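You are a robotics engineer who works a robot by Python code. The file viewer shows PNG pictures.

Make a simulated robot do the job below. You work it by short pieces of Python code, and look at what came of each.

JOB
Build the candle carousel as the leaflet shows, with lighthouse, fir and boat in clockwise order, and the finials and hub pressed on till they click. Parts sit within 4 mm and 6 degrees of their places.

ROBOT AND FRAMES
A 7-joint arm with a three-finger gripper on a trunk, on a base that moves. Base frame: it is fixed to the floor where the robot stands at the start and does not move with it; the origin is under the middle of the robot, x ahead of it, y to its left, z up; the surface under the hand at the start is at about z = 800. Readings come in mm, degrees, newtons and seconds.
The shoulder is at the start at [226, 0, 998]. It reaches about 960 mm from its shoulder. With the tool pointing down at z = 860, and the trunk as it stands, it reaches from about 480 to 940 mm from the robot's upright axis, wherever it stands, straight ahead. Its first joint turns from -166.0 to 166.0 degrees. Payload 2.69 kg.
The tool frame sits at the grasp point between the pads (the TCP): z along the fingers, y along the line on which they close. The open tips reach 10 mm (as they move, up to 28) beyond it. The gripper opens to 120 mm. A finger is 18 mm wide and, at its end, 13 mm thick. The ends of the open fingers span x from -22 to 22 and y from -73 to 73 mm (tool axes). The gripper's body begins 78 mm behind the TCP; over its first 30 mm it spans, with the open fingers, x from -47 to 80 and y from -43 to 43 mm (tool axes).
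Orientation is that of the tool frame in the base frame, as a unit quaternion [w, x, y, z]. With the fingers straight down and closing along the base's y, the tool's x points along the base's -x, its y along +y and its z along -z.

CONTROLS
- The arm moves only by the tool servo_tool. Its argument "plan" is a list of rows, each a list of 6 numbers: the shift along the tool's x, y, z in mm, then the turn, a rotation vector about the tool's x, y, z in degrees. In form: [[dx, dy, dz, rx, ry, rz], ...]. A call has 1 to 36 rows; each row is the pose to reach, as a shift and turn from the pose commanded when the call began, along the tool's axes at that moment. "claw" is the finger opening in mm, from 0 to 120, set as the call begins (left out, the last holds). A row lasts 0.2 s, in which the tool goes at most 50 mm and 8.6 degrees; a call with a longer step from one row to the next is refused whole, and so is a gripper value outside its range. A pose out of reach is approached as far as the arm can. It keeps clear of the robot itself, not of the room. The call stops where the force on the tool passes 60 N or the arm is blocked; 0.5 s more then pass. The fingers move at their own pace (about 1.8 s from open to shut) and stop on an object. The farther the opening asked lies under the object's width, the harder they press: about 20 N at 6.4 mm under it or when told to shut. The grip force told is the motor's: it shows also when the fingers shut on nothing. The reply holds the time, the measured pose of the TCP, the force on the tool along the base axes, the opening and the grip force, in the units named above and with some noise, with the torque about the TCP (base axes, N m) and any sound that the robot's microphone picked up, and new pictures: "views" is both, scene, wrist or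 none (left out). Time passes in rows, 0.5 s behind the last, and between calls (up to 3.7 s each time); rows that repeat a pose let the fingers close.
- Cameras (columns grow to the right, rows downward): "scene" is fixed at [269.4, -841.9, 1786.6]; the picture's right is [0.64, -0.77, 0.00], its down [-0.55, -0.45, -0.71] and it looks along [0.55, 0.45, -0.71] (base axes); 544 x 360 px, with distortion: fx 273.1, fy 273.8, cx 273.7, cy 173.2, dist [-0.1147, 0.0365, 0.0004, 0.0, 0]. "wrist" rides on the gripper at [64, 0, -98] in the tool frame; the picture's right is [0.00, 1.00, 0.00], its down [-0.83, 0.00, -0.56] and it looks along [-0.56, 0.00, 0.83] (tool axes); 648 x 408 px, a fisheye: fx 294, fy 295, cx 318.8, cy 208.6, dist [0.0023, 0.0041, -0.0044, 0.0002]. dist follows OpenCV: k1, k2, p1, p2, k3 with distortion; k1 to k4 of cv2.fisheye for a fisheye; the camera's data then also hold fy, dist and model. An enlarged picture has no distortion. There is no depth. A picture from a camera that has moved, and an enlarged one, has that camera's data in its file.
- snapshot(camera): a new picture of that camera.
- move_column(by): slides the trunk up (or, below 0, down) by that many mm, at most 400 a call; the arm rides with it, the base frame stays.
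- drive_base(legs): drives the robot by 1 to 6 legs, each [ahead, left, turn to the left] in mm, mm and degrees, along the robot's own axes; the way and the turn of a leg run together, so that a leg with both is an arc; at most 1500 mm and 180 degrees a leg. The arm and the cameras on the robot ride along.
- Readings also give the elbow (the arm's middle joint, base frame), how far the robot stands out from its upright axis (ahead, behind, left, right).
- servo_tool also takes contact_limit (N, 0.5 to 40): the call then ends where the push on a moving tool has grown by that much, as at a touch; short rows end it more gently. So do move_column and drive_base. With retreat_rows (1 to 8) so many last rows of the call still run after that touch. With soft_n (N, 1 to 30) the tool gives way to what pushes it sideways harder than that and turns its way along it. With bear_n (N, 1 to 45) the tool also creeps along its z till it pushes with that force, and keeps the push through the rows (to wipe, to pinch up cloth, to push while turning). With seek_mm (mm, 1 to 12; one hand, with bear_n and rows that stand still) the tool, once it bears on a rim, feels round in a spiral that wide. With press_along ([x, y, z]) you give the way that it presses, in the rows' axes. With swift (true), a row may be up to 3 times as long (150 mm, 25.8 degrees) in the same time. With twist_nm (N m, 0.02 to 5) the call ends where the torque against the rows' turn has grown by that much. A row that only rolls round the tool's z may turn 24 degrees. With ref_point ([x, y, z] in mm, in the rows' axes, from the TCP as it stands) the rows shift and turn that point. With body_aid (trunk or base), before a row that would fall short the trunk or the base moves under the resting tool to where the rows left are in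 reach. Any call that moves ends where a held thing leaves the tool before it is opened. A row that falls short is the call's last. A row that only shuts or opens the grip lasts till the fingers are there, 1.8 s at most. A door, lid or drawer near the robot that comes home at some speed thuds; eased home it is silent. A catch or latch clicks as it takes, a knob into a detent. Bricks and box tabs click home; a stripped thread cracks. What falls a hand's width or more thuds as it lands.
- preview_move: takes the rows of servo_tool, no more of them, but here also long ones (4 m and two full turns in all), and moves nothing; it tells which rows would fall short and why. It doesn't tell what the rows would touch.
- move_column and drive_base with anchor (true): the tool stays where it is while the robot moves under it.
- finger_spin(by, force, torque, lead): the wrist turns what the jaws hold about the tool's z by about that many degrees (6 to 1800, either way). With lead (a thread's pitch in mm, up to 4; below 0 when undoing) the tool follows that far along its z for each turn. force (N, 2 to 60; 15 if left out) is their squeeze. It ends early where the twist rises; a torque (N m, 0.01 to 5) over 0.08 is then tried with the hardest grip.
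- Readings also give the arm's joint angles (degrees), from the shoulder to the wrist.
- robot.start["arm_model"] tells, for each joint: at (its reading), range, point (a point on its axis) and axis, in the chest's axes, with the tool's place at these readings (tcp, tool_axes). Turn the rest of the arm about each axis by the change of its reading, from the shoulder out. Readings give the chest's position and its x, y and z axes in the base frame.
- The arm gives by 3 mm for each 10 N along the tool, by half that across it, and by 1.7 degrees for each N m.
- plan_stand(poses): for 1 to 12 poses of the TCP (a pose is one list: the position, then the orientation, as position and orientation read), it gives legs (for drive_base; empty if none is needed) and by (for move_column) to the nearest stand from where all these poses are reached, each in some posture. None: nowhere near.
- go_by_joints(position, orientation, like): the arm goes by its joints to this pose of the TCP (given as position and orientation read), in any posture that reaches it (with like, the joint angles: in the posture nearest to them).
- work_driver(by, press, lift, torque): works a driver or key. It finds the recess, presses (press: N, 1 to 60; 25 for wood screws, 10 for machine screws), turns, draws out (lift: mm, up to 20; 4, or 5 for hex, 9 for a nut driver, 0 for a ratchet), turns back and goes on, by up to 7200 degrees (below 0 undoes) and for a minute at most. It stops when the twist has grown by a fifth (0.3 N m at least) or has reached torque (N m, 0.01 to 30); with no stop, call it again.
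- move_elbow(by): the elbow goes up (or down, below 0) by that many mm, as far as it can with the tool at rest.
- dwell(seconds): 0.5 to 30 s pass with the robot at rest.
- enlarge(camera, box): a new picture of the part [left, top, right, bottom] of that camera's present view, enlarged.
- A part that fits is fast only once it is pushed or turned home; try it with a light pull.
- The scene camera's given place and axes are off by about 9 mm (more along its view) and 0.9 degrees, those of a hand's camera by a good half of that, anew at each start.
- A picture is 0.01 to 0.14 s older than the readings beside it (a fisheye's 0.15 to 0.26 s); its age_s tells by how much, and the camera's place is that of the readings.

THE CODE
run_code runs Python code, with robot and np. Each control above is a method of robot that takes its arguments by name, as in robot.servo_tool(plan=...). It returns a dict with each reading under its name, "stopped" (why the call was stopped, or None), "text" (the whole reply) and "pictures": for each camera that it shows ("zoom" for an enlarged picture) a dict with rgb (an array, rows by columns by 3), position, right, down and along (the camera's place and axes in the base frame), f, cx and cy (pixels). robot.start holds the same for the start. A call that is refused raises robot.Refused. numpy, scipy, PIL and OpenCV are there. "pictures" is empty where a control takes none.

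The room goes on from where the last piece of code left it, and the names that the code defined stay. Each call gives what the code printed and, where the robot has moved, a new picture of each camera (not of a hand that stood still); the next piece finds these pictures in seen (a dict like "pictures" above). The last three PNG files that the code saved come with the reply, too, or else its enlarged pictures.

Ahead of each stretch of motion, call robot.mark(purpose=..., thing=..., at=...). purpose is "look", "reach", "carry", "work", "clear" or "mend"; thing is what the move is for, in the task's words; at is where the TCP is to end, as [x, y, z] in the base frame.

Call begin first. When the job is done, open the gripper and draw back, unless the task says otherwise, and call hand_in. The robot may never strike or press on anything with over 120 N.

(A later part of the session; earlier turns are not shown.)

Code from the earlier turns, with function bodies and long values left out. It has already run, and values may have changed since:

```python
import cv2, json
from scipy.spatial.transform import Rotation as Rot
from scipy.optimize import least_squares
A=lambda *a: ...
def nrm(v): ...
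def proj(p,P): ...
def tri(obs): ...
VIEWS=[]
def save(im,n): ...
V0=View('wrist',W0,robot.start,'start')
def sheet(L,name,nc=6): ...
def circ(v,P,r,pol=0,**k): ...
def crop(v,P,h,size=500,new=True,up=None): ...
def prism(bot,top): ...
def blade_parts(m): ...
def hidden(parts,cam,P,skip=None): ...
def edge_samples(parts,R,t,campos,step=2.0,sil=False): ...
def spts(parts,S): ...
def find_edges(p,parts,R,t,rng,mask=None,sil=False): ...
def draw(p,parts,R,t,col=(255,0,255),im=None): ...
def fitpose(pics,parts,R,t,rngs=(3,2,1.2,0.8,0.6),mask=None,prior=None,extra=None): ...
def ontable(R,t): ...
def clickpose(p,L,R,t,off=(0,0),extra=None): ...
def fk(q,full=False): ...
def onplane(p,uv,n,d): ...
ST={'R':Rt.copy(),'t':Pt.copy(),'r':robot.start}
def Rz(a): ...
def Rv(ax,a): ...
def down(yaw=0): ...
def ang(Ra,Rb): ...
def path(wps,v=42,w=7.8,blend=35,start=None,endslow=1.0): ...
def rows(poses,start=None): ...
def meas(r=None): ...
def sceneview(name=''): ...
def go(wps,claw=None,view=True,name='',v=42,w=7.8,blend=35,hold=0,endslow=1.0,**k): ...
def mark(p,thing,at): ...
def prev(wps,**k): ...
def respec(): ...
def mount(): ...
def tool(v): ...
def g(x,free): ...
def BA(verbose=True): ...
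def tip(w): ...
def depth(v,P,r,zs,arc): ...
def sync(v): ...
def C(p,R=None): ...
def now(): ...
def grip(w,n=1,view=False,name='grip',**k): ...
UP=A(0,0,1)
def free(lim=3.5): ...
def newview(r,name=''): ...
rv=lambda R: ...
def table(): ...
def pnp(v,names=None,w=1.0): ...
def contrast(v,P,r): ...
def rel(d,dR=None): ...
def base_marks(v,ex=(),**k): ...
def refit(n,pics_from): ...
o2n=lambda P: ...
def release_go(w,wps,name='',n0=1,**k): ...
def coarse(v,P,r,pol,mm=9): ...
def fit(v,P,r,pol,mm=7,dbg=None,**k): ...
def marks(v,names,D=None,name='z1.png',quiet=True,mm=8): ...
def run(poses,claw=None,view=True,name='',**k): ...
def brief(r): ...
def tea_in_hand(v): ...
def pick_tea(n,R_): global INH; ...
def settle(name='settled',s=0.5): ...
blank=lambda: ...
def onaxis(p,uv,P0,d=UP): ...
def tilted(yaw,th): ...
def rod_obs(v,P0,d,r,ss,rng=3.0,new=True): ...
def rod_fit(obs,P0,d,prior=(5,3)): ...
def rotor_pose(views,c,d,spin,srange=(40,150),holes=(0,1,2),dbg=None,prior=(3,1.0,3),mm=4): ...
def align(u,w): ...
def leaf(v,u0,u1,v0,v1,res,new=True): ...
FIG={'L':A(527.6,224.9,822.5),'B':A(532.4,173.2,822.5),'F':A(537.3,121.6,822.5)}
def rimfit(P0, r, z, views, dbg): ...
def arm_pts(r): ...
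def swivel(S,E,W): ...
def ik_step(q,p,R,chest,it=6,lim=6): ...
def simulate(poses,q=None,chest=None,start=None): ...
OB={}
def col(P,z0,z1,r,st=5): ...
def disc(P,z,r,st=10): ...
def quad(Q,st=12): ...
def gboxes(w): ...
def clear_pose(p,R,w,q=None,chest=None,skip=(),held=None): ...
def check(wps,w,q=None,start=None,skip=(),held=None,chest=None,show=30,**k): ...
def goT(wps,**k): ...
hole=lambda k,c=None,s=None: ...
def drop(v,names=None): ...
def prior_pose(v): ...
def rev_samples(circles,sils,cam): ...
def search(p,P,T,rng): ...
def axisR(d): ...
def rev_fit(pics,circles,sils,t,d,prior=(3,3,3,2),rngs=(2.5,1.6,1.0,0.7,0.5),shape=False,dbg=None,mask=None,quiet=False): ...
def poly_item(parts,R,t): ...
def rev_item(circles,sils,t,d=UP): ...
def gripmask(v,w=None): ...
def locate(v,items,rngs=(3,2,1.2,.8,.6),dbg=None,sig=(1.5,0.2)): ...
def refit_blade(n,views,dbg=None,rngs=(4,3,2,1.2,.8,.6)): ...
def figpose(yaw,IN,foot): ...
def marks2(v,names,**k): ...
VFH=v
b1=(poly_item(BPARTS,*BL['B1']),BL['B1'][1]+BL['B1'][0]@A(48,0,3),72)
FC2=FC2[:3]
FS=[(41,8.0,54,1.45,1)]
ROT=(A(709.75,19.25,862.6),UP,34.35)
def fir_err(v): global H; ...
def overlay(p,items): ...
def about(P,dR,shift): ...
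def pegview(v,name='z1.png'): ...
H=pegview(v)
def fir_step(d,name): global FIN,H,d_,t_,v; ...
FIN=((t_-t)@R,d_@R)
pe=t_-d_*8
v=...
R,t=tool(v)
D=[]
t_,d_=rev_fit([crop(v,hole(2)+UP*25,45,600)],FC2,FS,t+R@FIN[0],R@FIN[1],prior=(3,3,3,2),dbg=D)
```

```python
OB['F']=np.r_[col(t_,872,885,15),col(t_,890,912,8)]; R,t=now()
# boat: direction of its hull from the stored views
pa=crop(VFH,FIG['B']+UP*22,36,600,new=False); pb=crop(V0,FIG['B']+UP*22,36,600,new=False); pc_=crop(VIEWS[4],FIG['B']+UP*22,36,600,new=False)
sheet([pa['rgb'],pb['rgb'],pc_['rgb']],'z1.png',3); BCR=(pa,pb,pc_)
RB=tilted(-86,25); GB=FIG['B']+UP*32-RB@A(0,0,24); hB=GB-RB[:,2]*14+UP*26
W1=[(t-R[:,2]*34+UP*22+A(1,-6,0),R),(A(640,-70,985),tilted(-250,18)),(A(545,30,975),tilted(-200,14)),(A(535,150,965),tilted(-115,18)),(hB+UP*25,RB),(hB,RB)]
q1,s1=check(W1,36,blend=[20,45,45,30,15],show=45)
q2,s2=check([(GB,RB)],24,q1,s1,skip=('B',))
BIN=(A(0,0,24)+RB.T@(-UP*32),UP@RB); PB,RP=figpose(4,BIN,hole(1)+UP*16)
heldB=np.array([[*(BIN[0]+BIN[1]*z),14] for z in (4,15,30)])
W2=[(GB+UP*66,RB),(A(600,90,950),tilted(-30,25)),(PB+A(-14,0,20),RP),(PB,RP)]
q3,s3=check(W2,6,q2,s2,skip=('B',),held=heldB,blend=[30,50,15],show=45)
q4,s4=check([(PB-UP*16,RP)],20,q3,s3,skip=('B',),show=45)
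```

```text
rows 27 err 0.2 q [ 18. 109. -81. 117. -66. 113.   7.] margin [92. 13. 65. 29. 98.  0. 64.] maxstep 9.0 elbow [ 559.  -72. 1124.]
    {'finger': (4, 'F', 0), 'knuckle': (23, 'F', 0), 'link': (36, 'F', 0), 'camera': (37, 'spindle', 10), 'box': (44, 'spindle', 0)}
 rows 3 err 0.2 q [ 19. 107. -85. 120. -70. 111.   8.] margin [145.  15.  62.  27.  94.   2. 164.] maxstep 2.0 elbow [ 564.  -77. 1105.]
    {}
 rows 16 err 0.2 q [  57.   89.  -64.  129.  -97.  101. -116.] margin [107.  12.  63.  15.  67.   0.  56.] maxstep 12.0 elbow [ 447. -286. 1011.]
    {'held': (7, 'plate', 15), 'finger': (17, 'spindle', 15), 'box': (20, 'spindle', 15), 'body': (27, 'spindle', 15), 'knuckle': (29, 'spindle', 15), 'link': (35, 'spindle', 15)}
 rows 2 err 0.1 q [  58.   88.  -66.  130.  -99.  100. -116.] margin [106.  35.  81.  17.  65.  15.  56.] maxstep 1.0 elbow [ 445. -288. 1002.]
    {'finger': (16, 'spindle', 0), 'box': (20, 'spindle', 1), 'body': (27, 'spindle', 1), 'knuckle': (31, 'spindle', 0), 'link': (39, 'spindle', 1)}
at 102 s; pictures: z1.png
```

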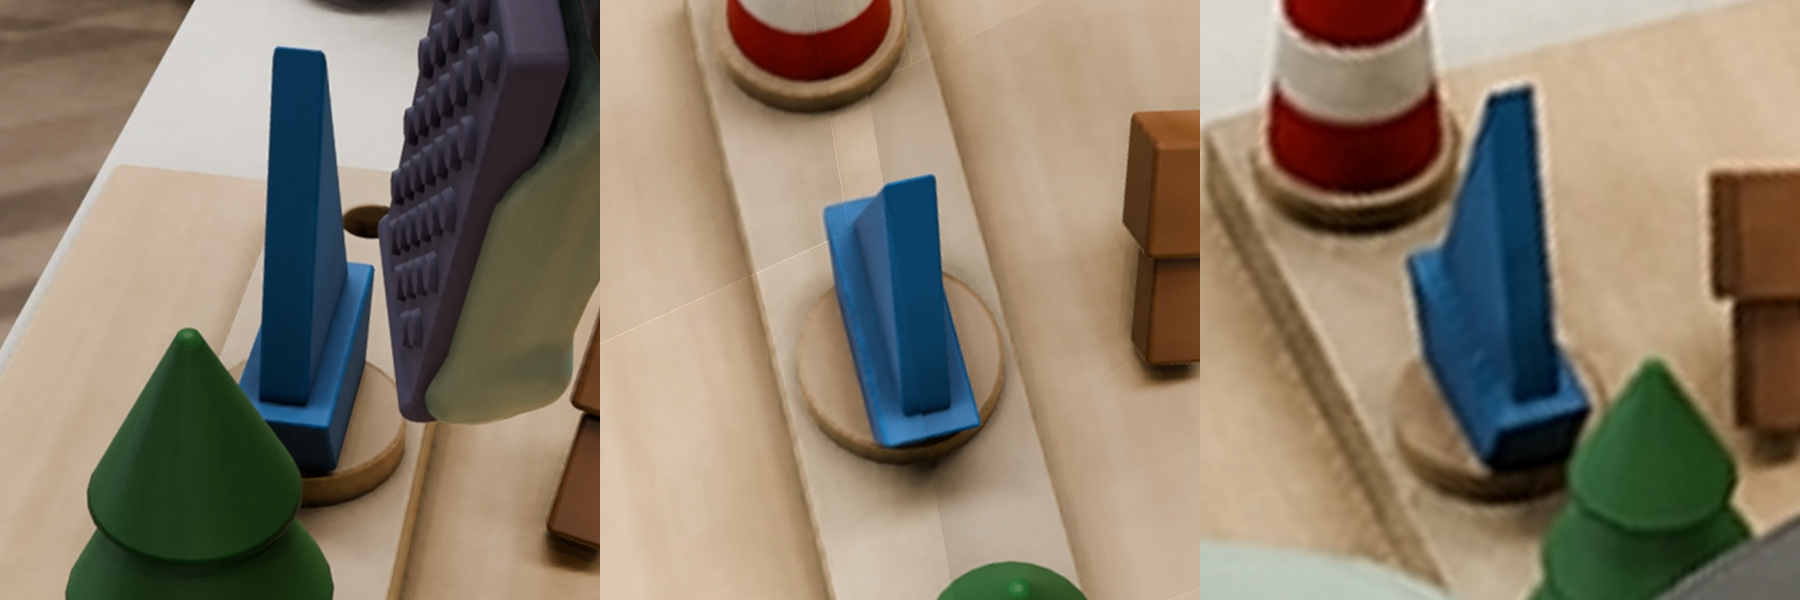

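```python
print(robot.preview_move(plan=rows(path([C(*w) for w in W1],blend=[20,45,45,30,15])))['text'])
mark('clear','fir',W1[0][0])
grip(36)
mark('reach','boat',GB)
v=goT(W1,blend=[20,45,45,30,15],v=42,w=8.2,endslow=2,hold=1,name='B hover'); free()
prior_pose(v); vs=sceneview(); D=[]
locate(v,[b1],dbg=D); sync(v); VBH=v
D.append(crop(v,FIG['B']+UP*22,40,700)['rgb']); sheet(D,'z1.png',2)
save(crop(vs,ROT[0]+UP*20,80,500)['rgb'],'z2.png')
```

```text
every row is in reach
t 102.6 pos [715.7, -26.9, 906.6] F [0.07, 0.01, 0.54] T [0.0, -0.01, -0.01] w 36.3 g 0.1 q [62.3, 98.5, -82.8, 91.5, -50.4, 87.7, 107.9] STOP: None
    rows 1 meas-cmd [ 0.11  0.74 -2.97] [ 0.03 -0.09  0.18]
t 108.3 pos [529.9, 190.1, 914.8] F [0.8, -0.4, -0.2] T [0.0, 0.0, 0.01] w 36.3 g 0.1 q [18.2, 112.1, -82.8, 117.2, -64.1, 111.0, 6.6] STOP: None
    rows 28 meas-cmd [-0.54  1.37 -3.01] [ 0.13  0.04 -0.14]
  locate: shift [ 0.98 -1.42  0.64] [-0.17 -0.09 -0.13] rms 0.114
  vis tool [531.2  188.19 915.74] off [ 0.76 -0.54 -2.07] [-0.09  0.03 -0.07]
at 108 s; pictures: scene, wrist, z1.png, z2.png
```

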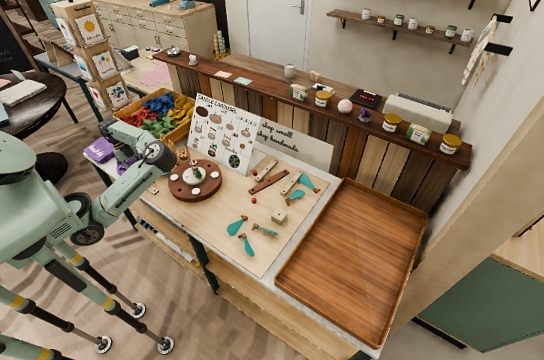

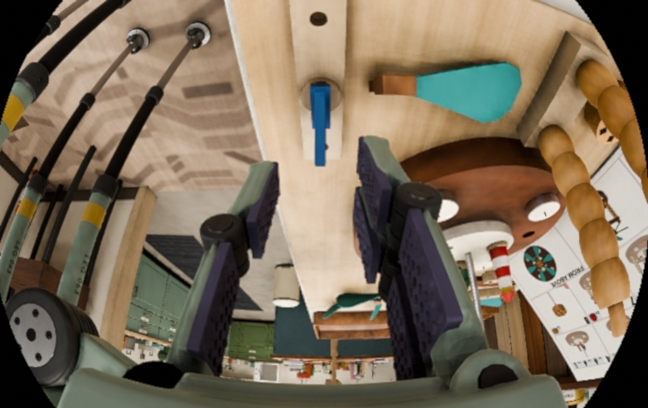

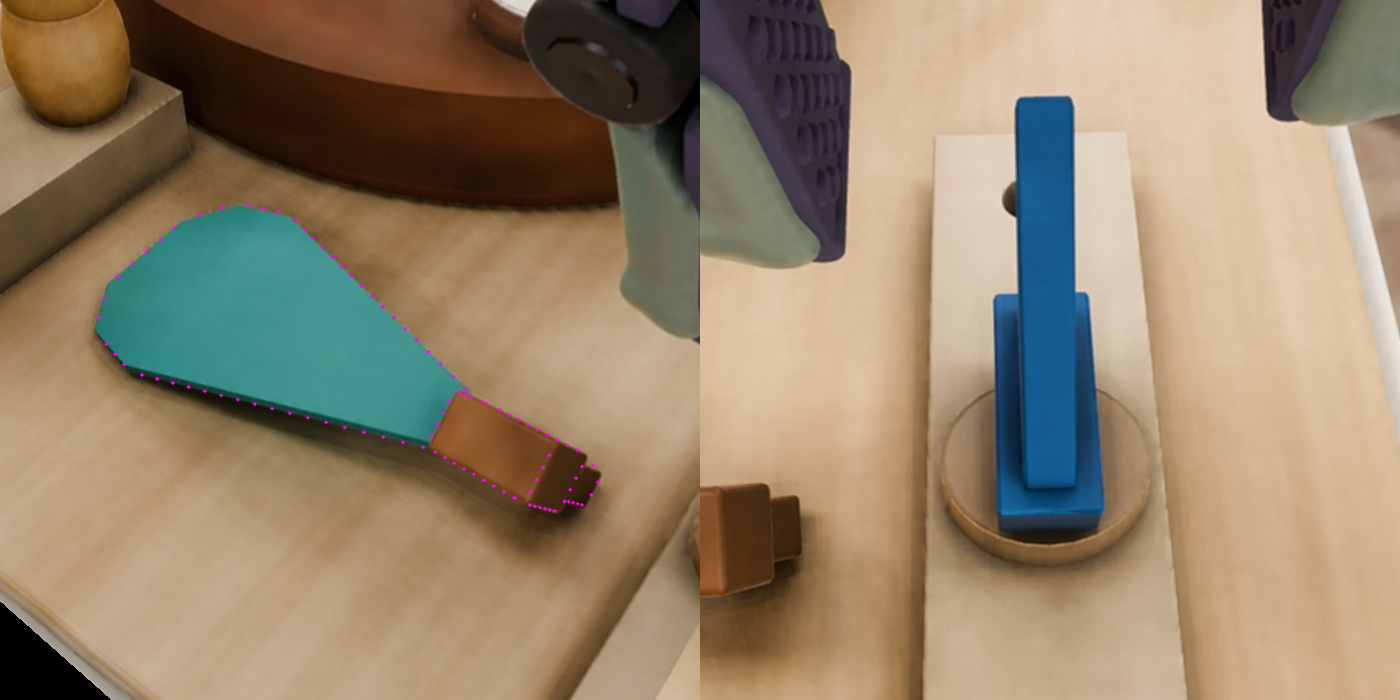

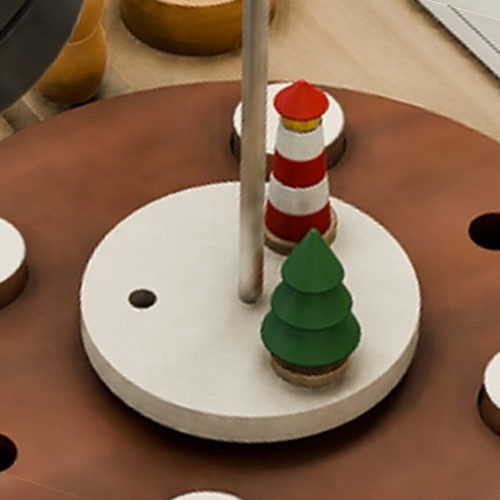

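```python
def edge_samples(parts,R,t,campos,step=2.0,sil=False):
    cam=(campos-t)@R; out=[]
    for k,(V,N,E) in enumerate(parts):
        thin=len(V)==16
        for i,j,f1,f2 in E:
            w=nrm(cam-V[i]); v1=w@N[f1,:3]; v2=w@N[f2,:3]
            if max(v1,v2)<0: continue
            s_=min(v1,v2)<0
            if not s_ and (sil or thin or min(v1,v2)<0.2 or N[f1,:3]@N[f2,:3]>0.9): continue
            L=np.linalg.norm(V[j]-V[i]); n=max(int((L-2)/(step*(2 if thin else 1))),int(L>2.5))
            if n<1: continue
            u=(1+(np.arange(n)+.5)/n*(L-2))/L; P=V[i]+u[:,None]*(V[j]-V[i]); ok=~hidden(parts,cam,P,k)
            out+=[(k,i,j,uu,1.0 if s_ else 0.4) for uu in u[ok]]
    return out
def boat_parts(m):
    ex=lambda L,h:(np.array([[x,-h,z] for x,z in L]),np.array([[x,h,z] for x,z in L]))
    a=np.linspace(0,2*np.pi,24,endpoint=False); f=np.c_[m['r']*np.cos(a),m['r']*np.sin(a),0*a]
    return [prism(f,f+UP*m['fz']),prism(*ex([(-m['l0'],m['fz']),(m['l0'],m['fz']),(m['l1'],m['hz']),(-m['l1'],m['hz'])],m['ht'])),prism(*ex([(m['s0'],m['hz']),(m['s1'],m['hz']),(m['ax'],m['az'])],m['st']))]
def shape_fit(mk,m,groups,rngs=(2,1.4,1,.7,.5),fix=()):
    """groups: list of [pics,R,t]; each group has its own pose"""
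    keys=[k for k in m if k not in fix]; m=dict(m); m0=dict(m)
    for rng in rngs:
        parts=mk(m); MS=[(gi,p,find_edges(p,parts,g[1],g[2],rng,p.get('mask'))) for gi,g in enumerate(groups) for p in g[0]]
        def f(x):
            mm=dict(m); mm.update(zip(keys,x)); parts=mk(mm); e=[]
            for gi,p,M in MS:
                y=x[len(keys)+6*gi:][:6]; R=Rot.from_rotvec(np.radians(y[3:])).as_matrix()@groups[gi][1]; P=spts(parts,M[0])[0]@R.T+groups[gi][2]+y[:3]
                e.append(((proj(p,P)-M[1])*M[2]).sum(1)*M[3]*M[4]*p.get('w',1))
            e=np.concatenate(e); s=0.12*max(1,rng/0.7)
            return np.r_[np.sign(e)*s*np.sqrt(np.log1p((e/s)**2)),0.05*(x[:len(keys)]-[m0[k] for k in keys]),0.05*x[len(keys):]]
        so=least_squares(f,np.r_[[m[k] for k in keys],np.zeros(6*len(groups))],max_nfev=12); m.update(zip(keys,so.x))
        for gi,g in enumerate(groups): y=so.x[len(keys)+6*gi:][:6]; g[1]=Rot.from_rotvec(np.radians(y[3:])).as_matrix()@g[1]; g[2]=g[2]+y[:3]
    print('rms',np.sqrt((so.fun**2).mean()).round(3),{k:round(float(x),2) for k,x in m.items()}); return m
def cropm(u,P,h,size=700,new=True,w=1):
    p=crop(u,P,h,size,new); p['w']=w
    if u.cam=='wrist': gm=gripmask(u); p['mask']=lambda p_,uv,P_:gm(P_)
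    return p
BT=dict(r=12.6,fz=4.3,l0=12,l1=17,hz=17.5,ht=5.7,s0=-14,s1=13.5,ax=3.5,az=58.5,st=2.8)
cB=FIG['B']+UP*24; G=[[[cropm(u,cB,40,new=False) for u in (V0,VIEWS[4],VFH)],Rz(-85.3),A(532.4,173.5,822)],[[cropm(v,cB,40)],Rz(-85.3),A(532.4,173.5,822)]]
BT=shape_fit(boat_parts,BT,G); BTP=boat_parts(BT)
for g in G: print(g[2],rv(g[1]@Rz(85.3)))
sheet([cv2.resize(draw(p,BTP,g[1],g[2]),(450,450),interpolation=cv2.INTER_AREA) for g in G for p in g[0]],'z1.png',4)
```

```text
rms 0.072 {'r': 13.0, 'fz': 4.81, 'l0': 10.3, 'l1': 16.77, 'hz': 16.08, 'ht': 5.79, 's0': -14.0, 's1': 13.31, 'ax': 3.68, 'az': 56.87, 'st': 2.75}
[532.69 174.21 821.94] [-0.14  0.12  0.34]
[532.81 175.03 821.74] [ 1.49 -0.05  0.54]
at 108 s; pictures: z1.png
```

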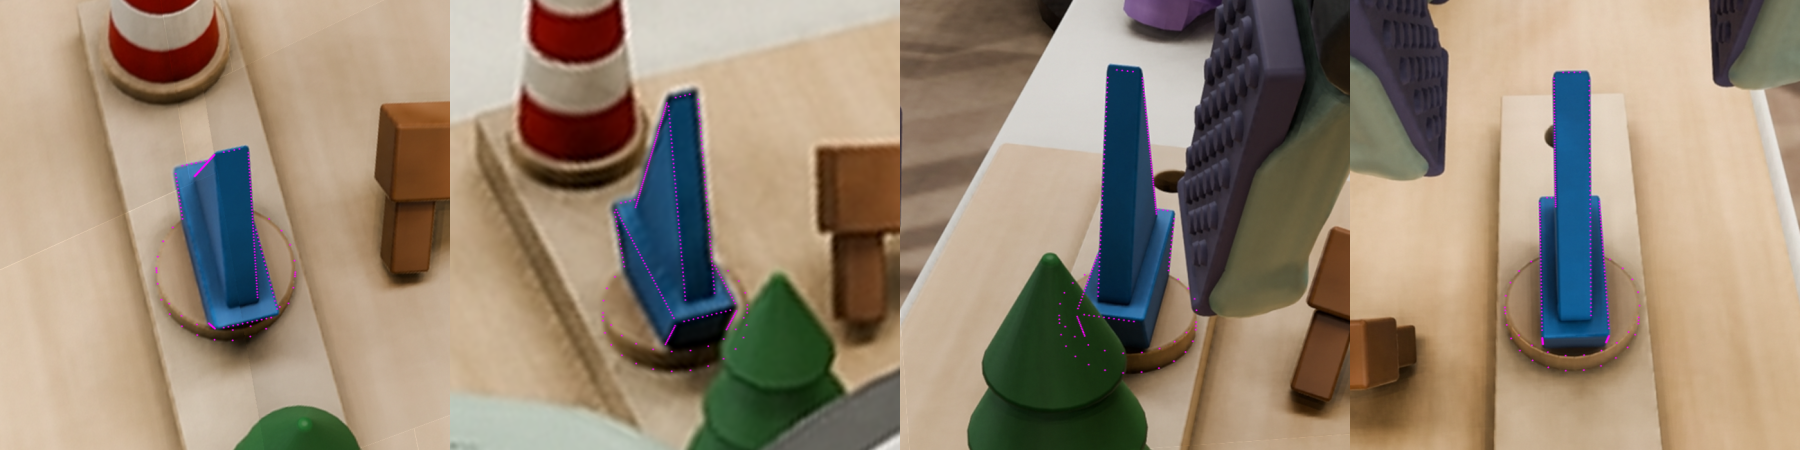

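```python
Rb,tb=G[0][1],G[1][2]+A(0,-0.3,0)
RB=tilted(-85,25); GB=tb+UP*32-RB@A(0,0,24)
v=goT([(GB+UP*8-RB[:,2]*4,RB),(GB,RB)],claw=20,contact_limit=4,name='B at',blend=8); free()
prior_pose(v); sync(v); R,t=tool(v)
p=cropm(v,tb+UP*24,40); Rb,tb,e=fitpose([p],BTP,Rb,tb,mask=p['mask'],prior=(2,0.4)); e_=(tb+UP*32-t)@R; print('in tool',e_,e,rv(R.T@Rb@(RB.T@Rz(-85)).T)); D=[draw(p,BTP,Rb,tb)]
assert np.abs(e_-[0,0,24]).max()<2.5
v=grip(0,view=True,name='B grip'); prior_pose(v); sync(v); R,t=tool(v)
p=cropm(v,tb+UP*24,40); Rb,tb,e=fitpose([p],BTP,Rb,tb,mask=p['mask'],prior=(2,0.8)); BIN2=(R.T@Rb,(tb-t)@R); print(tb,rv(Rb@Rz(85)),BIN2[1],e); D.append(draw(p,BTP,Rb,tb)); sheet(D,'z1.png',2)
```

```text
t 110.3 pos [528.3, 186.2, 874.7] F [0.6, 0.4, 1.1] T [-0.04, 0.01, -0.01] w 20.3 g 0.1 q [18.3, 109.3, -86.8, 120.4, -69.0, 107.8, 6.9] STOP: None
    rows 3 meas-cmd [-2.87  0.83 -2.86] [-0.   -0.13 -0.21]
  vis tool [528.83 186.26 874.51] off [-2.34  0.89 -3.05] [ 0.02 -0.06  0.03]
in tool [-0.68  0.93 24.69] 0.08211084140752382 [ 0.06 -0.12 -0.23]
t 111.1 pos [528.5, 186.2, 874.7] F [0.42, 0.06, -0.03] T [-0.01, -0.01, -0.03] w 6.2 g 19.4 q [18.3, 109.3, -86.8, 120.4, -69.0, 107.8, 6.9] STOP: None
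    rows 1 meas-cmd [-2.67  0.83 -2.86] [ 0.   -0.29 -0.18]
  vis tool [529.   186.26 874.51] off [-2.17  0.89 -3.05] [ 0.03 -0.14  0.04]
[530.57 174.86 822.07] [ 0.37 -1.49  0.79] [11.66  0.38 52.4 ] 0.09128939446575388
at 111 s; pictures: scene, wrist, z1.png
```

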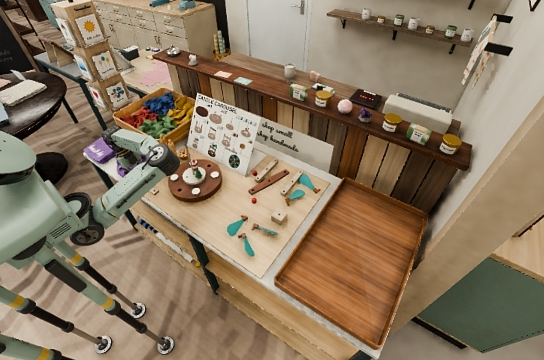

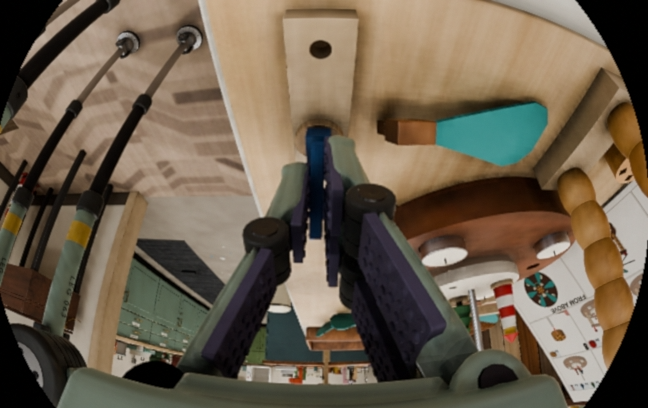

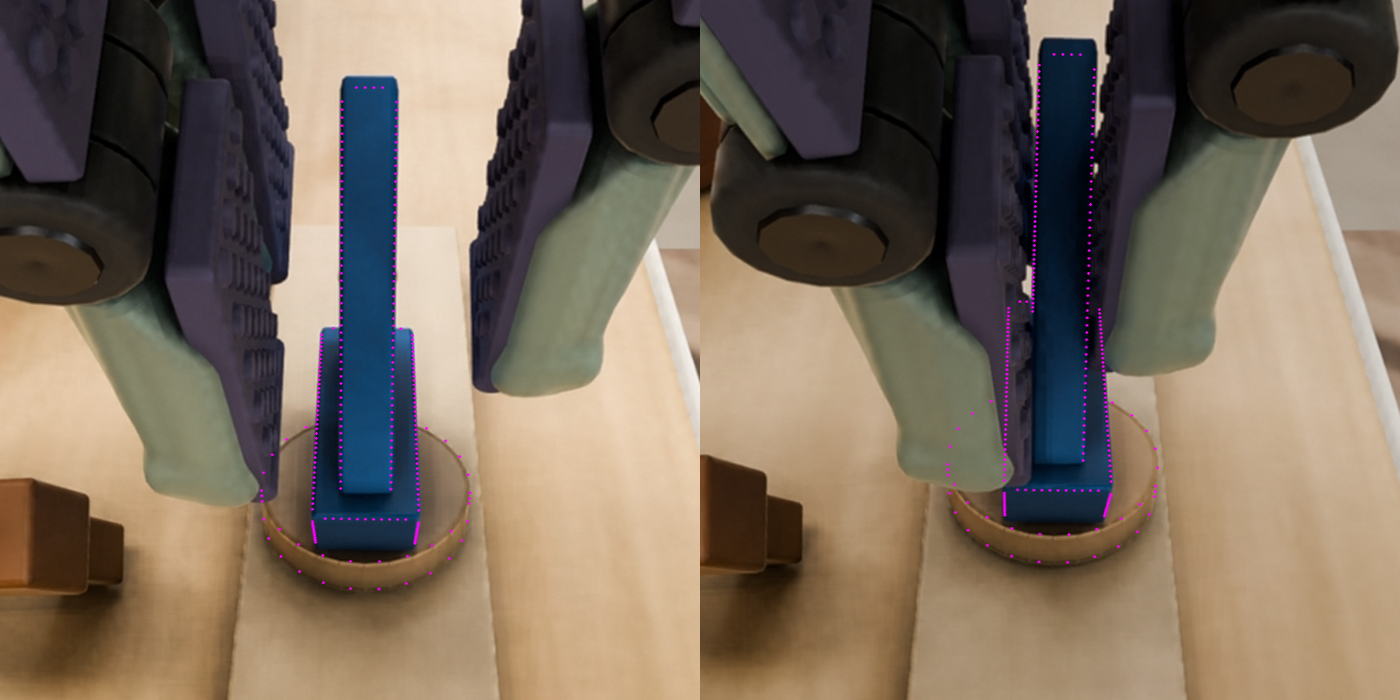

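```python
Hs=fit(vs,hole(1),4.3,1,3)[0] if False else None
vs=sceneview(); Hs=fit(vs,hole(1),4.3,1,3); print(Hs,hole(1)); Hs=Hs[0]
BIN=(BIN2[1],nrm(BIN2[0][:,2]+UP@R)); PB,RP=figpose(5,BIN,Hs+UP*14)
W2=[(t+UP*66,R),(A(600,90,950),tilted(-30,25)),(PB+A(-14,0,20),RP),(PB,RP)]
mark('carry','boat',PB-UP*14)
ps=path([C(*w) for w in W2],36,7.8,[30,50,15],endslow=2.5); ps=[rel([0,0,3]),rel([0,0,10])]+[p for p in ps if p[0][2]>ST['t'][2]+14]
v=run(ps,name='B over'); free()
v=settle('B over'); vs=sceneview(); prior_pose(v); D=[]
marks2(v,['hf','hn','tfr','tnr','tnl','tfl'],D=D,name='z2.png',mm=5); sync(v); R,t=tool(v)
pw=cropm(v,Hs+UP*30,42); ps_=cropm(vs,Hs+UP*30,42); sheet([pw['rgb'],ps_['rgb']],'z1.png',2)
```

```text
(array([678.19,  33.29, 862.6 ]), np.float64(4.514267878422233), 0.044705360437074786) [678.11  34.44 862.6 ]
t 115.2 pos [670.4, 31.7, 928.0] F [0.2, -0.4, -0.3] T [-0.03, 0.02, -0.01] w 6.2 g 19.3 q [61.4, 97.6, -69.2, 129.3, -93.6, 90.6, -116.3] STOP: None
    rows 19 meas-cmd [ 1.61  0.17 -4.07] [-0.02 -0.08 -0.04]
t 115.7 pos [670.1, 31.9, 928.3] F [0.21, -0.27, -0.12] T [-0.03, 0.0, 0.02] w 6.2 g 19.9 q [61.5, 97.7, -69.1, 129.3, -93.6, 90.6, -116.3] STOP: None
  pnp ['tfr', 'tnr', 'tnl'] ['hn:out'] d [ 0.43  0.74 -1.63  0.08  0.03  0.09] res [0.15 0.19 0.03]
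  vis tool [669.66  32.39 926.84] off [ 0.87  0.87 -5.23] [ 0.   -0.08  0.24]
at 116 s; pictures: scene, wrist, z2.png, z1.png
```

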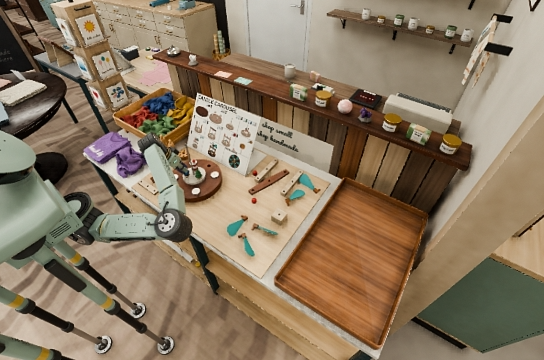

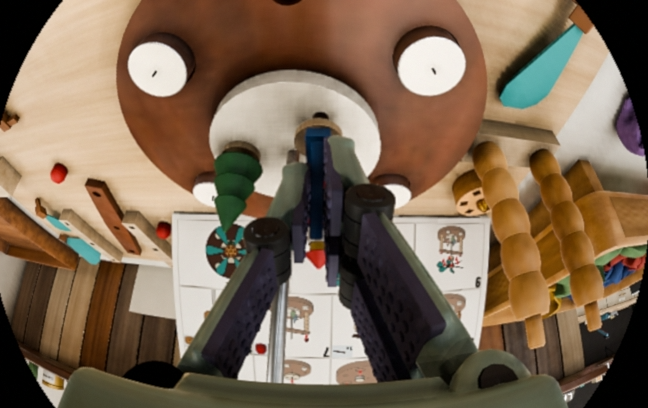

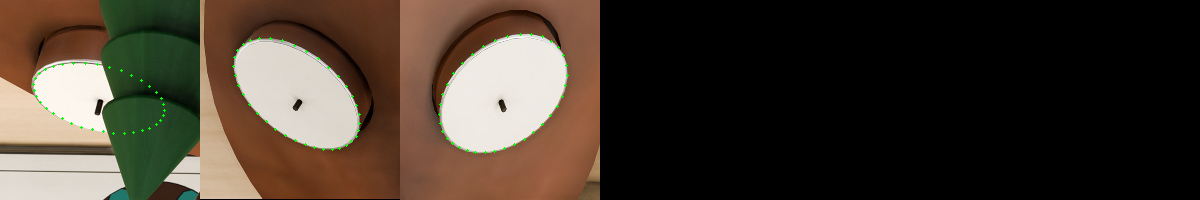

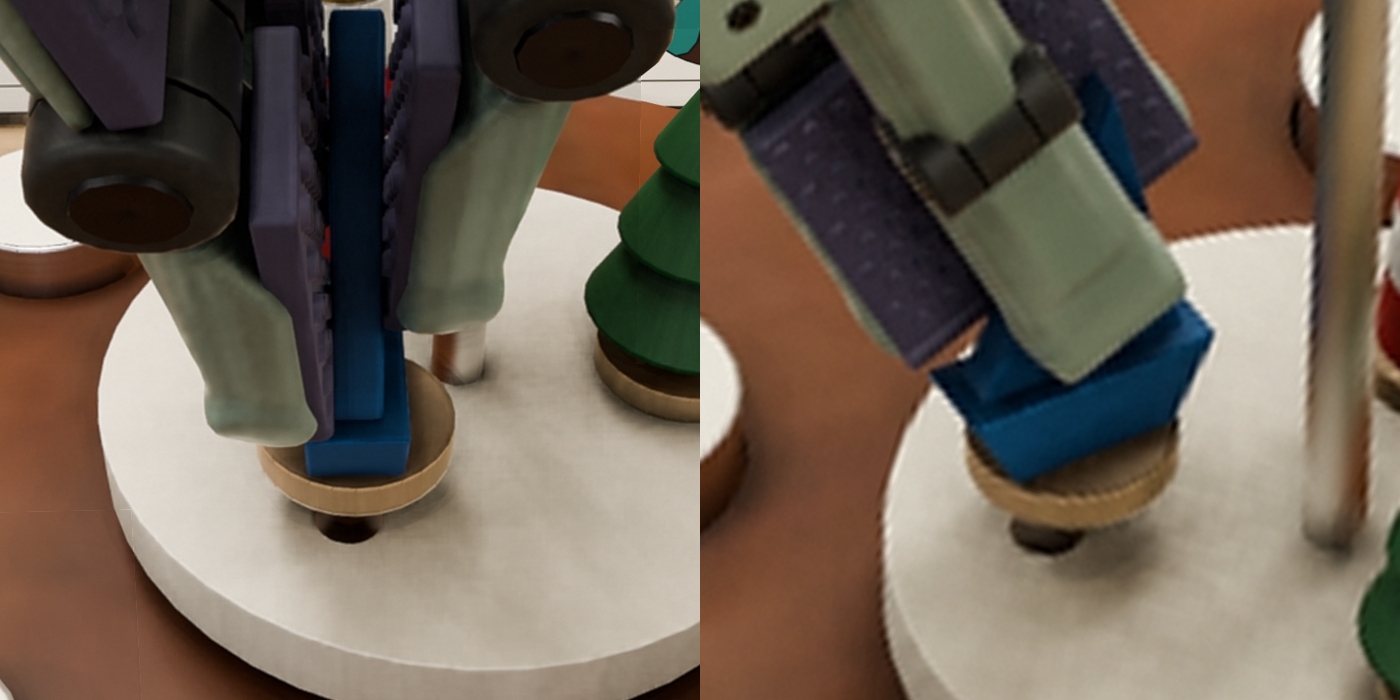

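```python
def azv(u,P): return np.degrees(np.arctan2(*(u.t-P)[1::-1]))
def lateral(views,Ph,rh,Pf,rf,dbg,arch=60,arcf=88):
    Mx=[];bx=[]; obs=[]
    for u in views:
        a=azv(u,Ph); n=A(-np.sin(np.radians(a)),np.cos(np.radians(a)),0)
        Hh,_,r1=circ(u,Ph,rh,1,arc=(a-arch,a+arch),rng=1.5,fixr=True,dbg=dbg); Ff,rr,r2=circ(u,Pf,rf,0,arc=(a-arcf,a+arcf),rng=1.5,dbg=dbg)
        print('  ',u.cam,'hole',Hh,round(r1,2),'foot',Ff,round(rr,2),round(r2,2)); obs.append((u.pic(),proj(u.pic(),Ff-(Hh-Ph))[0]))
    X,e=tri(obs); print('  foot - hole',X-Ph,e); return X
D=[]; Xb=lateral([v,vs],Hs,4.6,Hs+A(2.9,-1,12.5),12.8,D); sheet(D,'z1.png',4)
Rb,tb,e=fitpose([pw,ps_],BTP,R@BIN2[0],Xb,mask=lambda p,uv,P:p['mask'](p,uv,P) if 'mask' in p else (P[:,2]<Xb[2]+16),prior=(2,1.5),rngs=(1.5,1,.7,.5)); print(tb-Hs,rv(Rb),e)
sheet([draw(p,BTP,Rb,tb) for p in (pw,ps_)],'z2.png',2)
```

```text
wrist hole [677.82  33.37 862.6 ] 0.02 foot [680.14  32.86 875.1 ] 12.84 0.02
   scene hole [678.06  33.68 862.6 ] 0.05 foot [680.62  32.24 875.1 ] 12.75 0.09
  foot - hole [ 3.06 -0.49 11.62] [0.1, 0.1]
[ 2.56 -0.24 12.14] [ 0.43 -0.09  6.68] 0.06304726968295798
at 116 s; pictures: z1.png, z2.png
```

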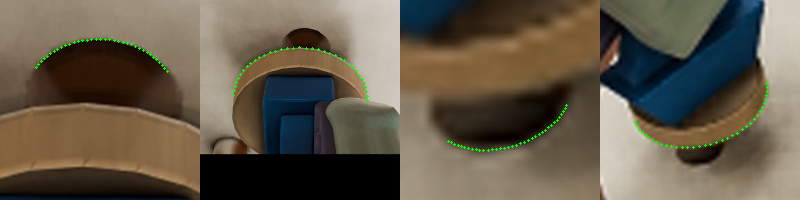

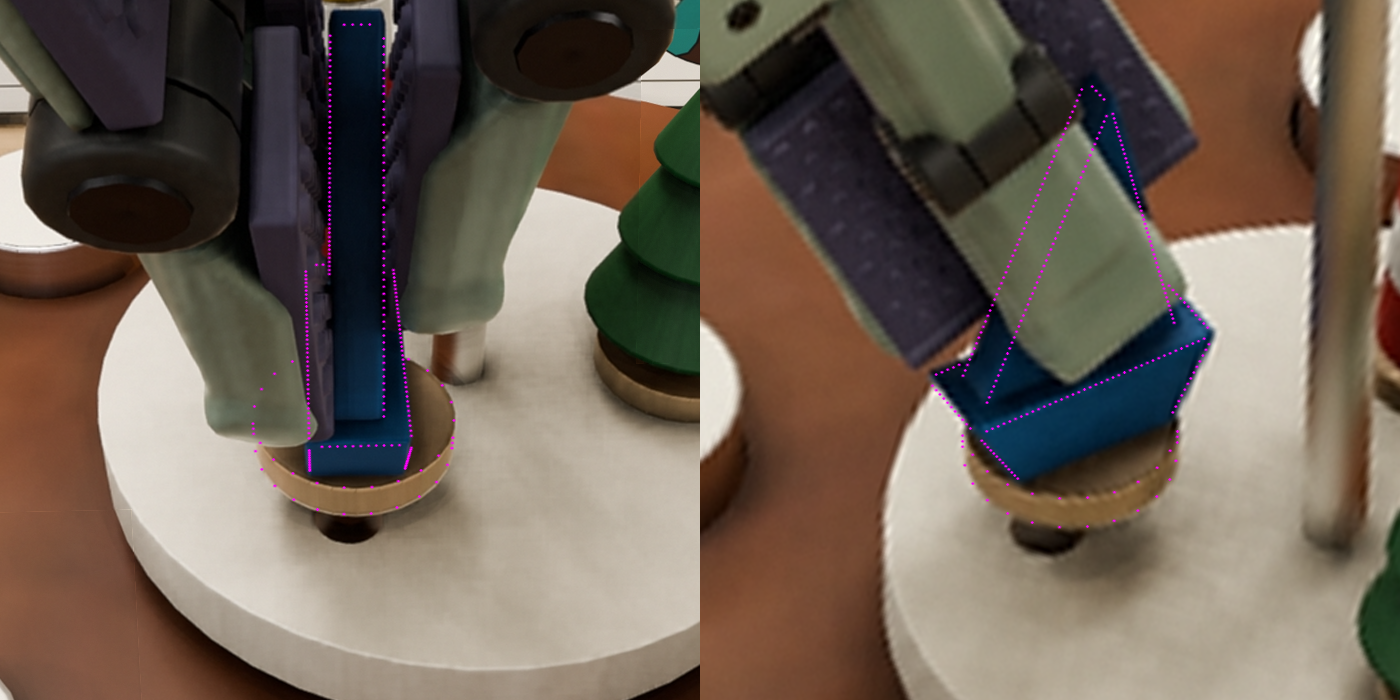

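```python
v=go([rel([-2.8,0.5,-0.7])],v=3,name='B shift',hold=2); free(); vs=sceneview(); prior_pose(v)
marks2(v,['tnr','tnl','tfr'],name=None,mm=4); sync(v); D=[]
Xb=lateral([v,vs],Hs,4.6,Hs+A(0,0,11),12.8,D,arch=45); sheet(D,'z1.png',4)
```

```text
t 116.8 pos [666.3, 32.3, 928.2] F [-0.15, -0.31, 0.04] T [-0.01, -0.01, -0.02] w 6.2 g 19.2 q [61.5, 97.7, -69.0, 129.8, -93.4, 90.7, -115.9] STOP: None
    rows 5 meas-cmd [ 0.31  0.27 -3.17] [ 0.1  -0.18 -0.02]
  pnp ['tnr', 'tnl', 'tfr'] [] d [ 0.01  0.88 -2.05  0.   -0.03  0.05] res [0.45 0.18 0.32]
  vis tool [666.7   33.16 927.25] off [ 0.72  1.14 -4.12] [ 0.04 -0.21  0.12]
   wrist hole [678.05  33.21 862.6 ] 0.01 foot [679.18  33.76 873.6 ] 13.06 0.02
   scene hole [677.81  33.57 862.6 ] 0.04 foot [678.51  34.4  873.6 ] 12.7 0.06
  foot - hole [ 0.57  0.48 11.45] [0.09, 0.09]
at 117 s; pictures: scene, wrist, z1.png
```

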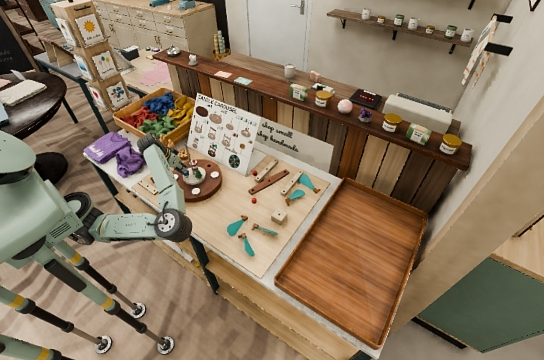

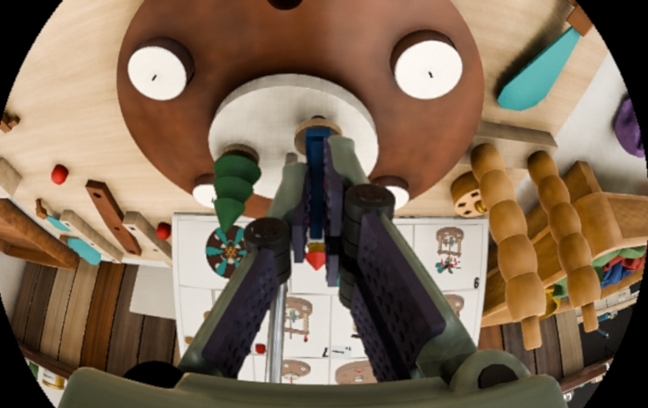

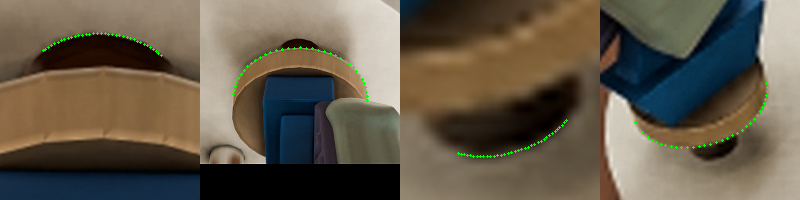

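```python
t0_=tool(v)[1]
v=go([rel([-0.3,-0.4,-1.0]),rel([-0.3,-0.4,-11.8])],contact_limit=3,v=1.5,blend=0.5,name='B down',hold=1); vs=sceneview(); prior_pose(v)
marks2(v,['tnr','tnl','tfr','hn'],name=None,mm=4); sync(v); print(tool(v)[1]-t0_)
sheet([crop(u,Hs+UP*15,35,500)['rgb'] for u in (v,vs)],'z1.png',2)
```

```text
t 119.2 pos [667.3, 32.9, 916.6] F [0.0, 0.0, -0.1] T [0.0, 0.03, 0.02] w 6.2 g 19.0 q [61.8, 97.0, -70.4, 130.6, -94.8, 90.0, -115.5] STOP: None
    rows 11 meas-cmd [ 1.61  1.27 -2.97] [ 0.1  -0.18 -0.02]
  pnp ['tnr', 'tnl'] ['tfr:rej', 'hn:out'] d [ 1.01  0.13 -1.39 -0.01  0.03  0.02] res [0.11 0.09]
  vis tool [666.03  33.35 915.88] off [ 0.34  1.72 -3.69] [-0.02 -0.26  0.23]
[ -0.67   0.18 -11.37]
at 119 s; pictures: scene, wrist, z1.png
```

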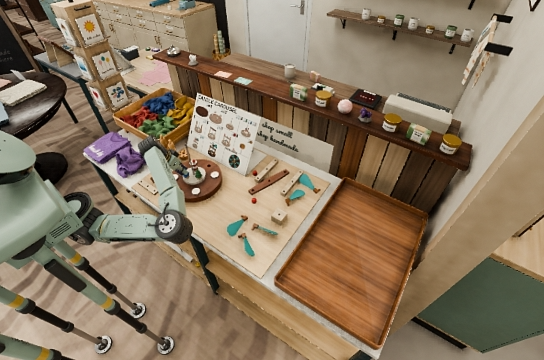

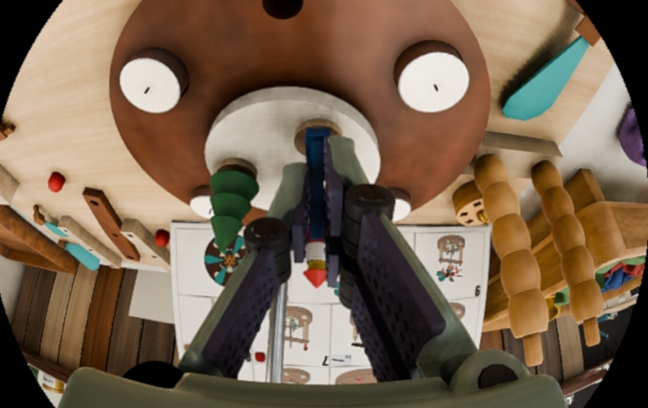

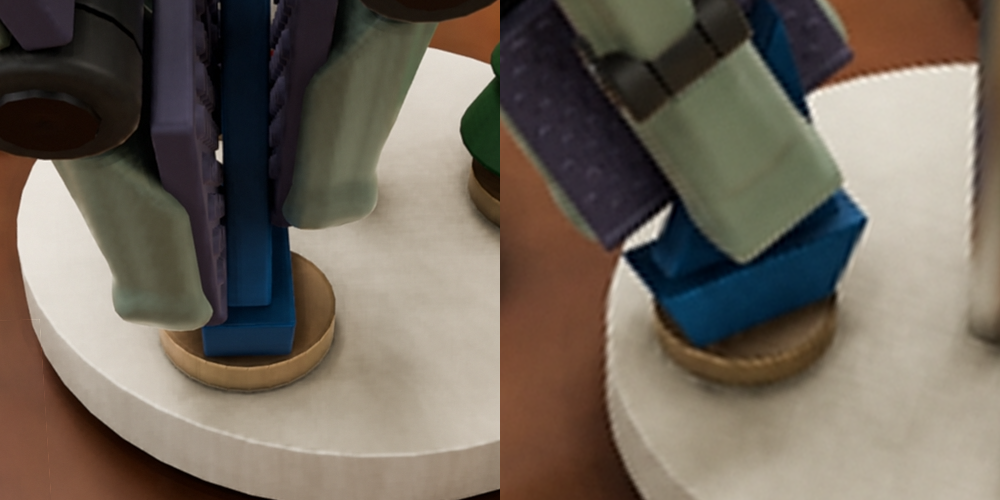

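```python
OB['B']=np.r_[col(Hs,870,918,5),col(Hs+A(13,1,0),870,890,5),col(Hs-A(13,1,0),870,885,5)]
PW=crop(v,(722,205,905),105,900); VB=v; vs25=VIEWS[29]; PS=crop(vs25,(722,205,905),105,900,new=False)
v.zat((724,180,960),45); v.zat((720,235,960),45); v.zat((724,180,860),50); v.zat((720,235,860),50); PW=crop(v,(722,205,905),105,900,new=False)
sheet([PW['rgb'],PS['rgb']],'z1.png',2)
```

```text
at 119 s; pictures: z1.png
```

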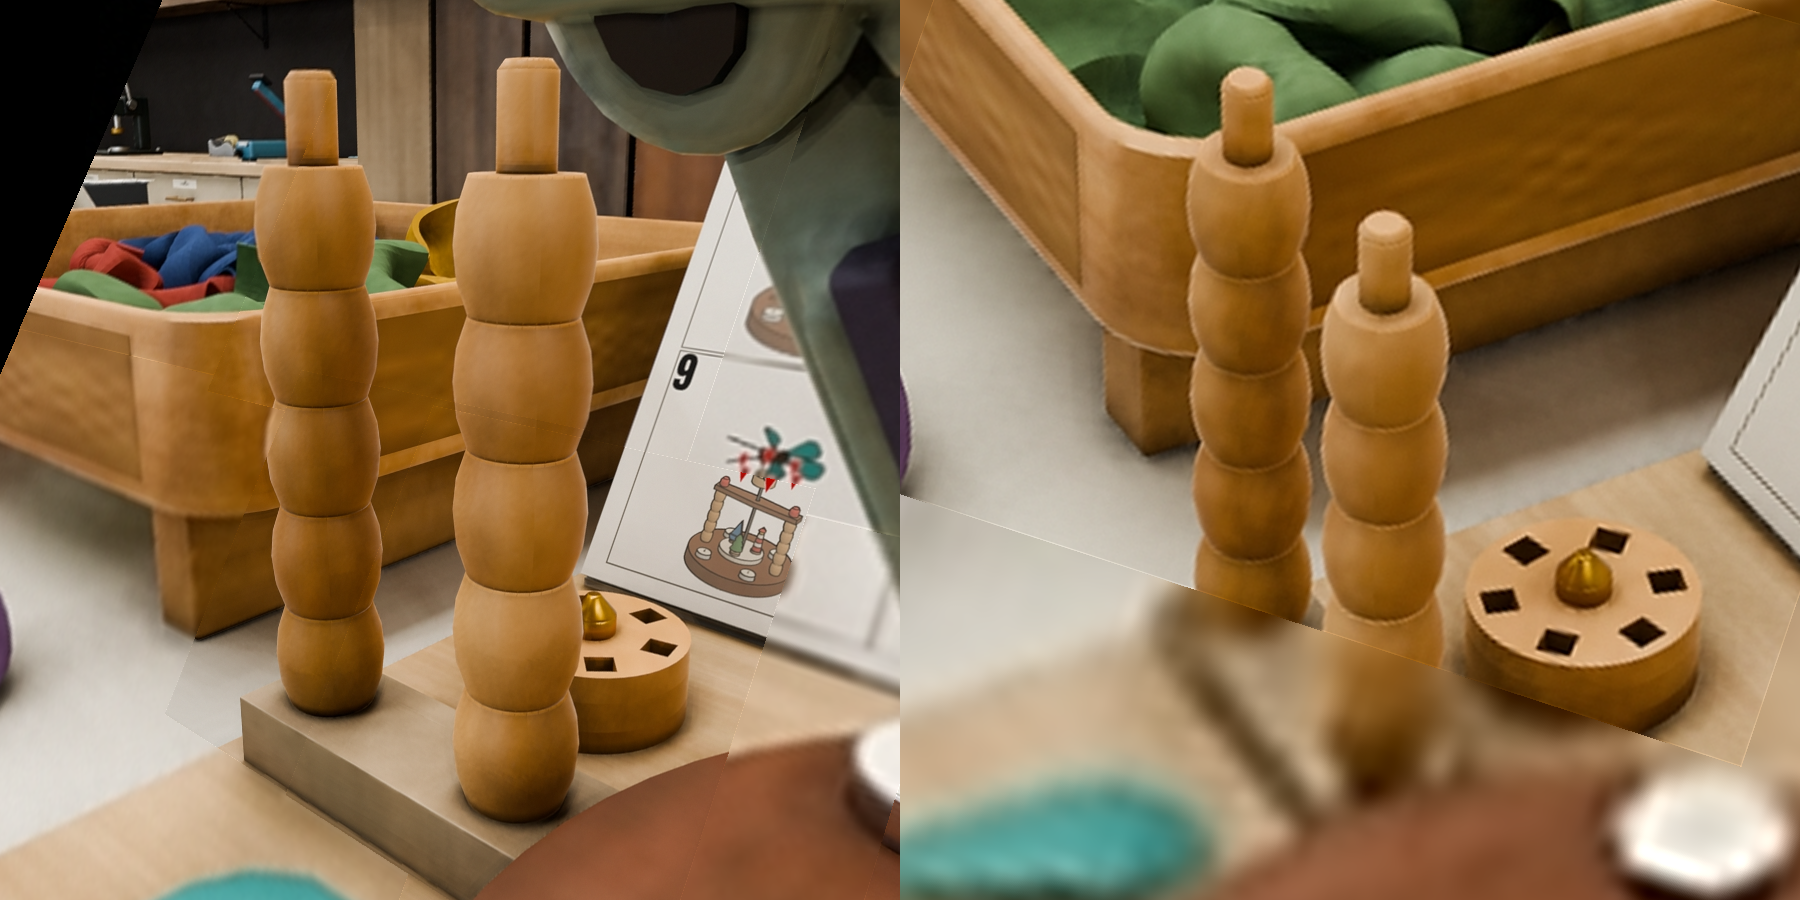

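```python
P1,e=tri([(PW,(528,59)),(PS,(485,226))]); P2,e2=tri([(PW,(310,70)),(PS,(347,82))]); print(P1,e,P2,e2)
nn=nrm((v.t-P1)*A(1,1,0))
for name,uv,off in (('shoulder',(527,172),11),('n4',(524,325),10.8),('n3',(521,464),10.8),('n2',(520,592),10.8),('n1',(519,712),10.8),('foot',(518,822),10.8)):
    print(name,onaxis(PW,uv,P1+nn*off))
for name,a,b in (('pin',(497,120),(559,120)),('shoulder',(467,174),(587,174)),('bead',(454,240),(598,240)),('neck',(467,322),(583,322))):
    X=onplane(PW,[a,b],nn,nn@P1); print(name,np.linalg.norm(X[0]-X[1])/2,X[:,2])
a=leaf(VIEWS[36],5,105,90,185,0.11,new=False); b=leaf(vs,5,105,90,185,0.11); save(b,'z1.png')
```

```text
[717.93 177.02 989.1 ] [0.54, 0.54] [711.48 240.7  989.34] [0.45, 0.45]
shoulder (array([710.12, 169.28, 969.07]), np.float64(0.22950720099481217))
n4 (array([710.26, 169.42, 940.52]), np.float64(0.205316201507621))
n3 (array([710.26, 169.42, 912.42]), np.float64(0.23613197719974233))
n2 (array([710.26, 169.42, 884.51]), np.float64(0.09875368182647332))
n1 (array([710.26, 169.42, 856.36]), np.float64(0.42313744224704614))
foot (array([710.26, 169.42, 828.66]), np.float64(0.7236463117655973))
pin 5.938613203288331 [978.32 978.31]
shoulder 11.657886731143702 [968.23 968.3 ]
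bead 14.23715723878756 [955.49 955.69]
neck 11.726516368048417 [939.05 939.35]
at 119 s; pictures: z1.png
```

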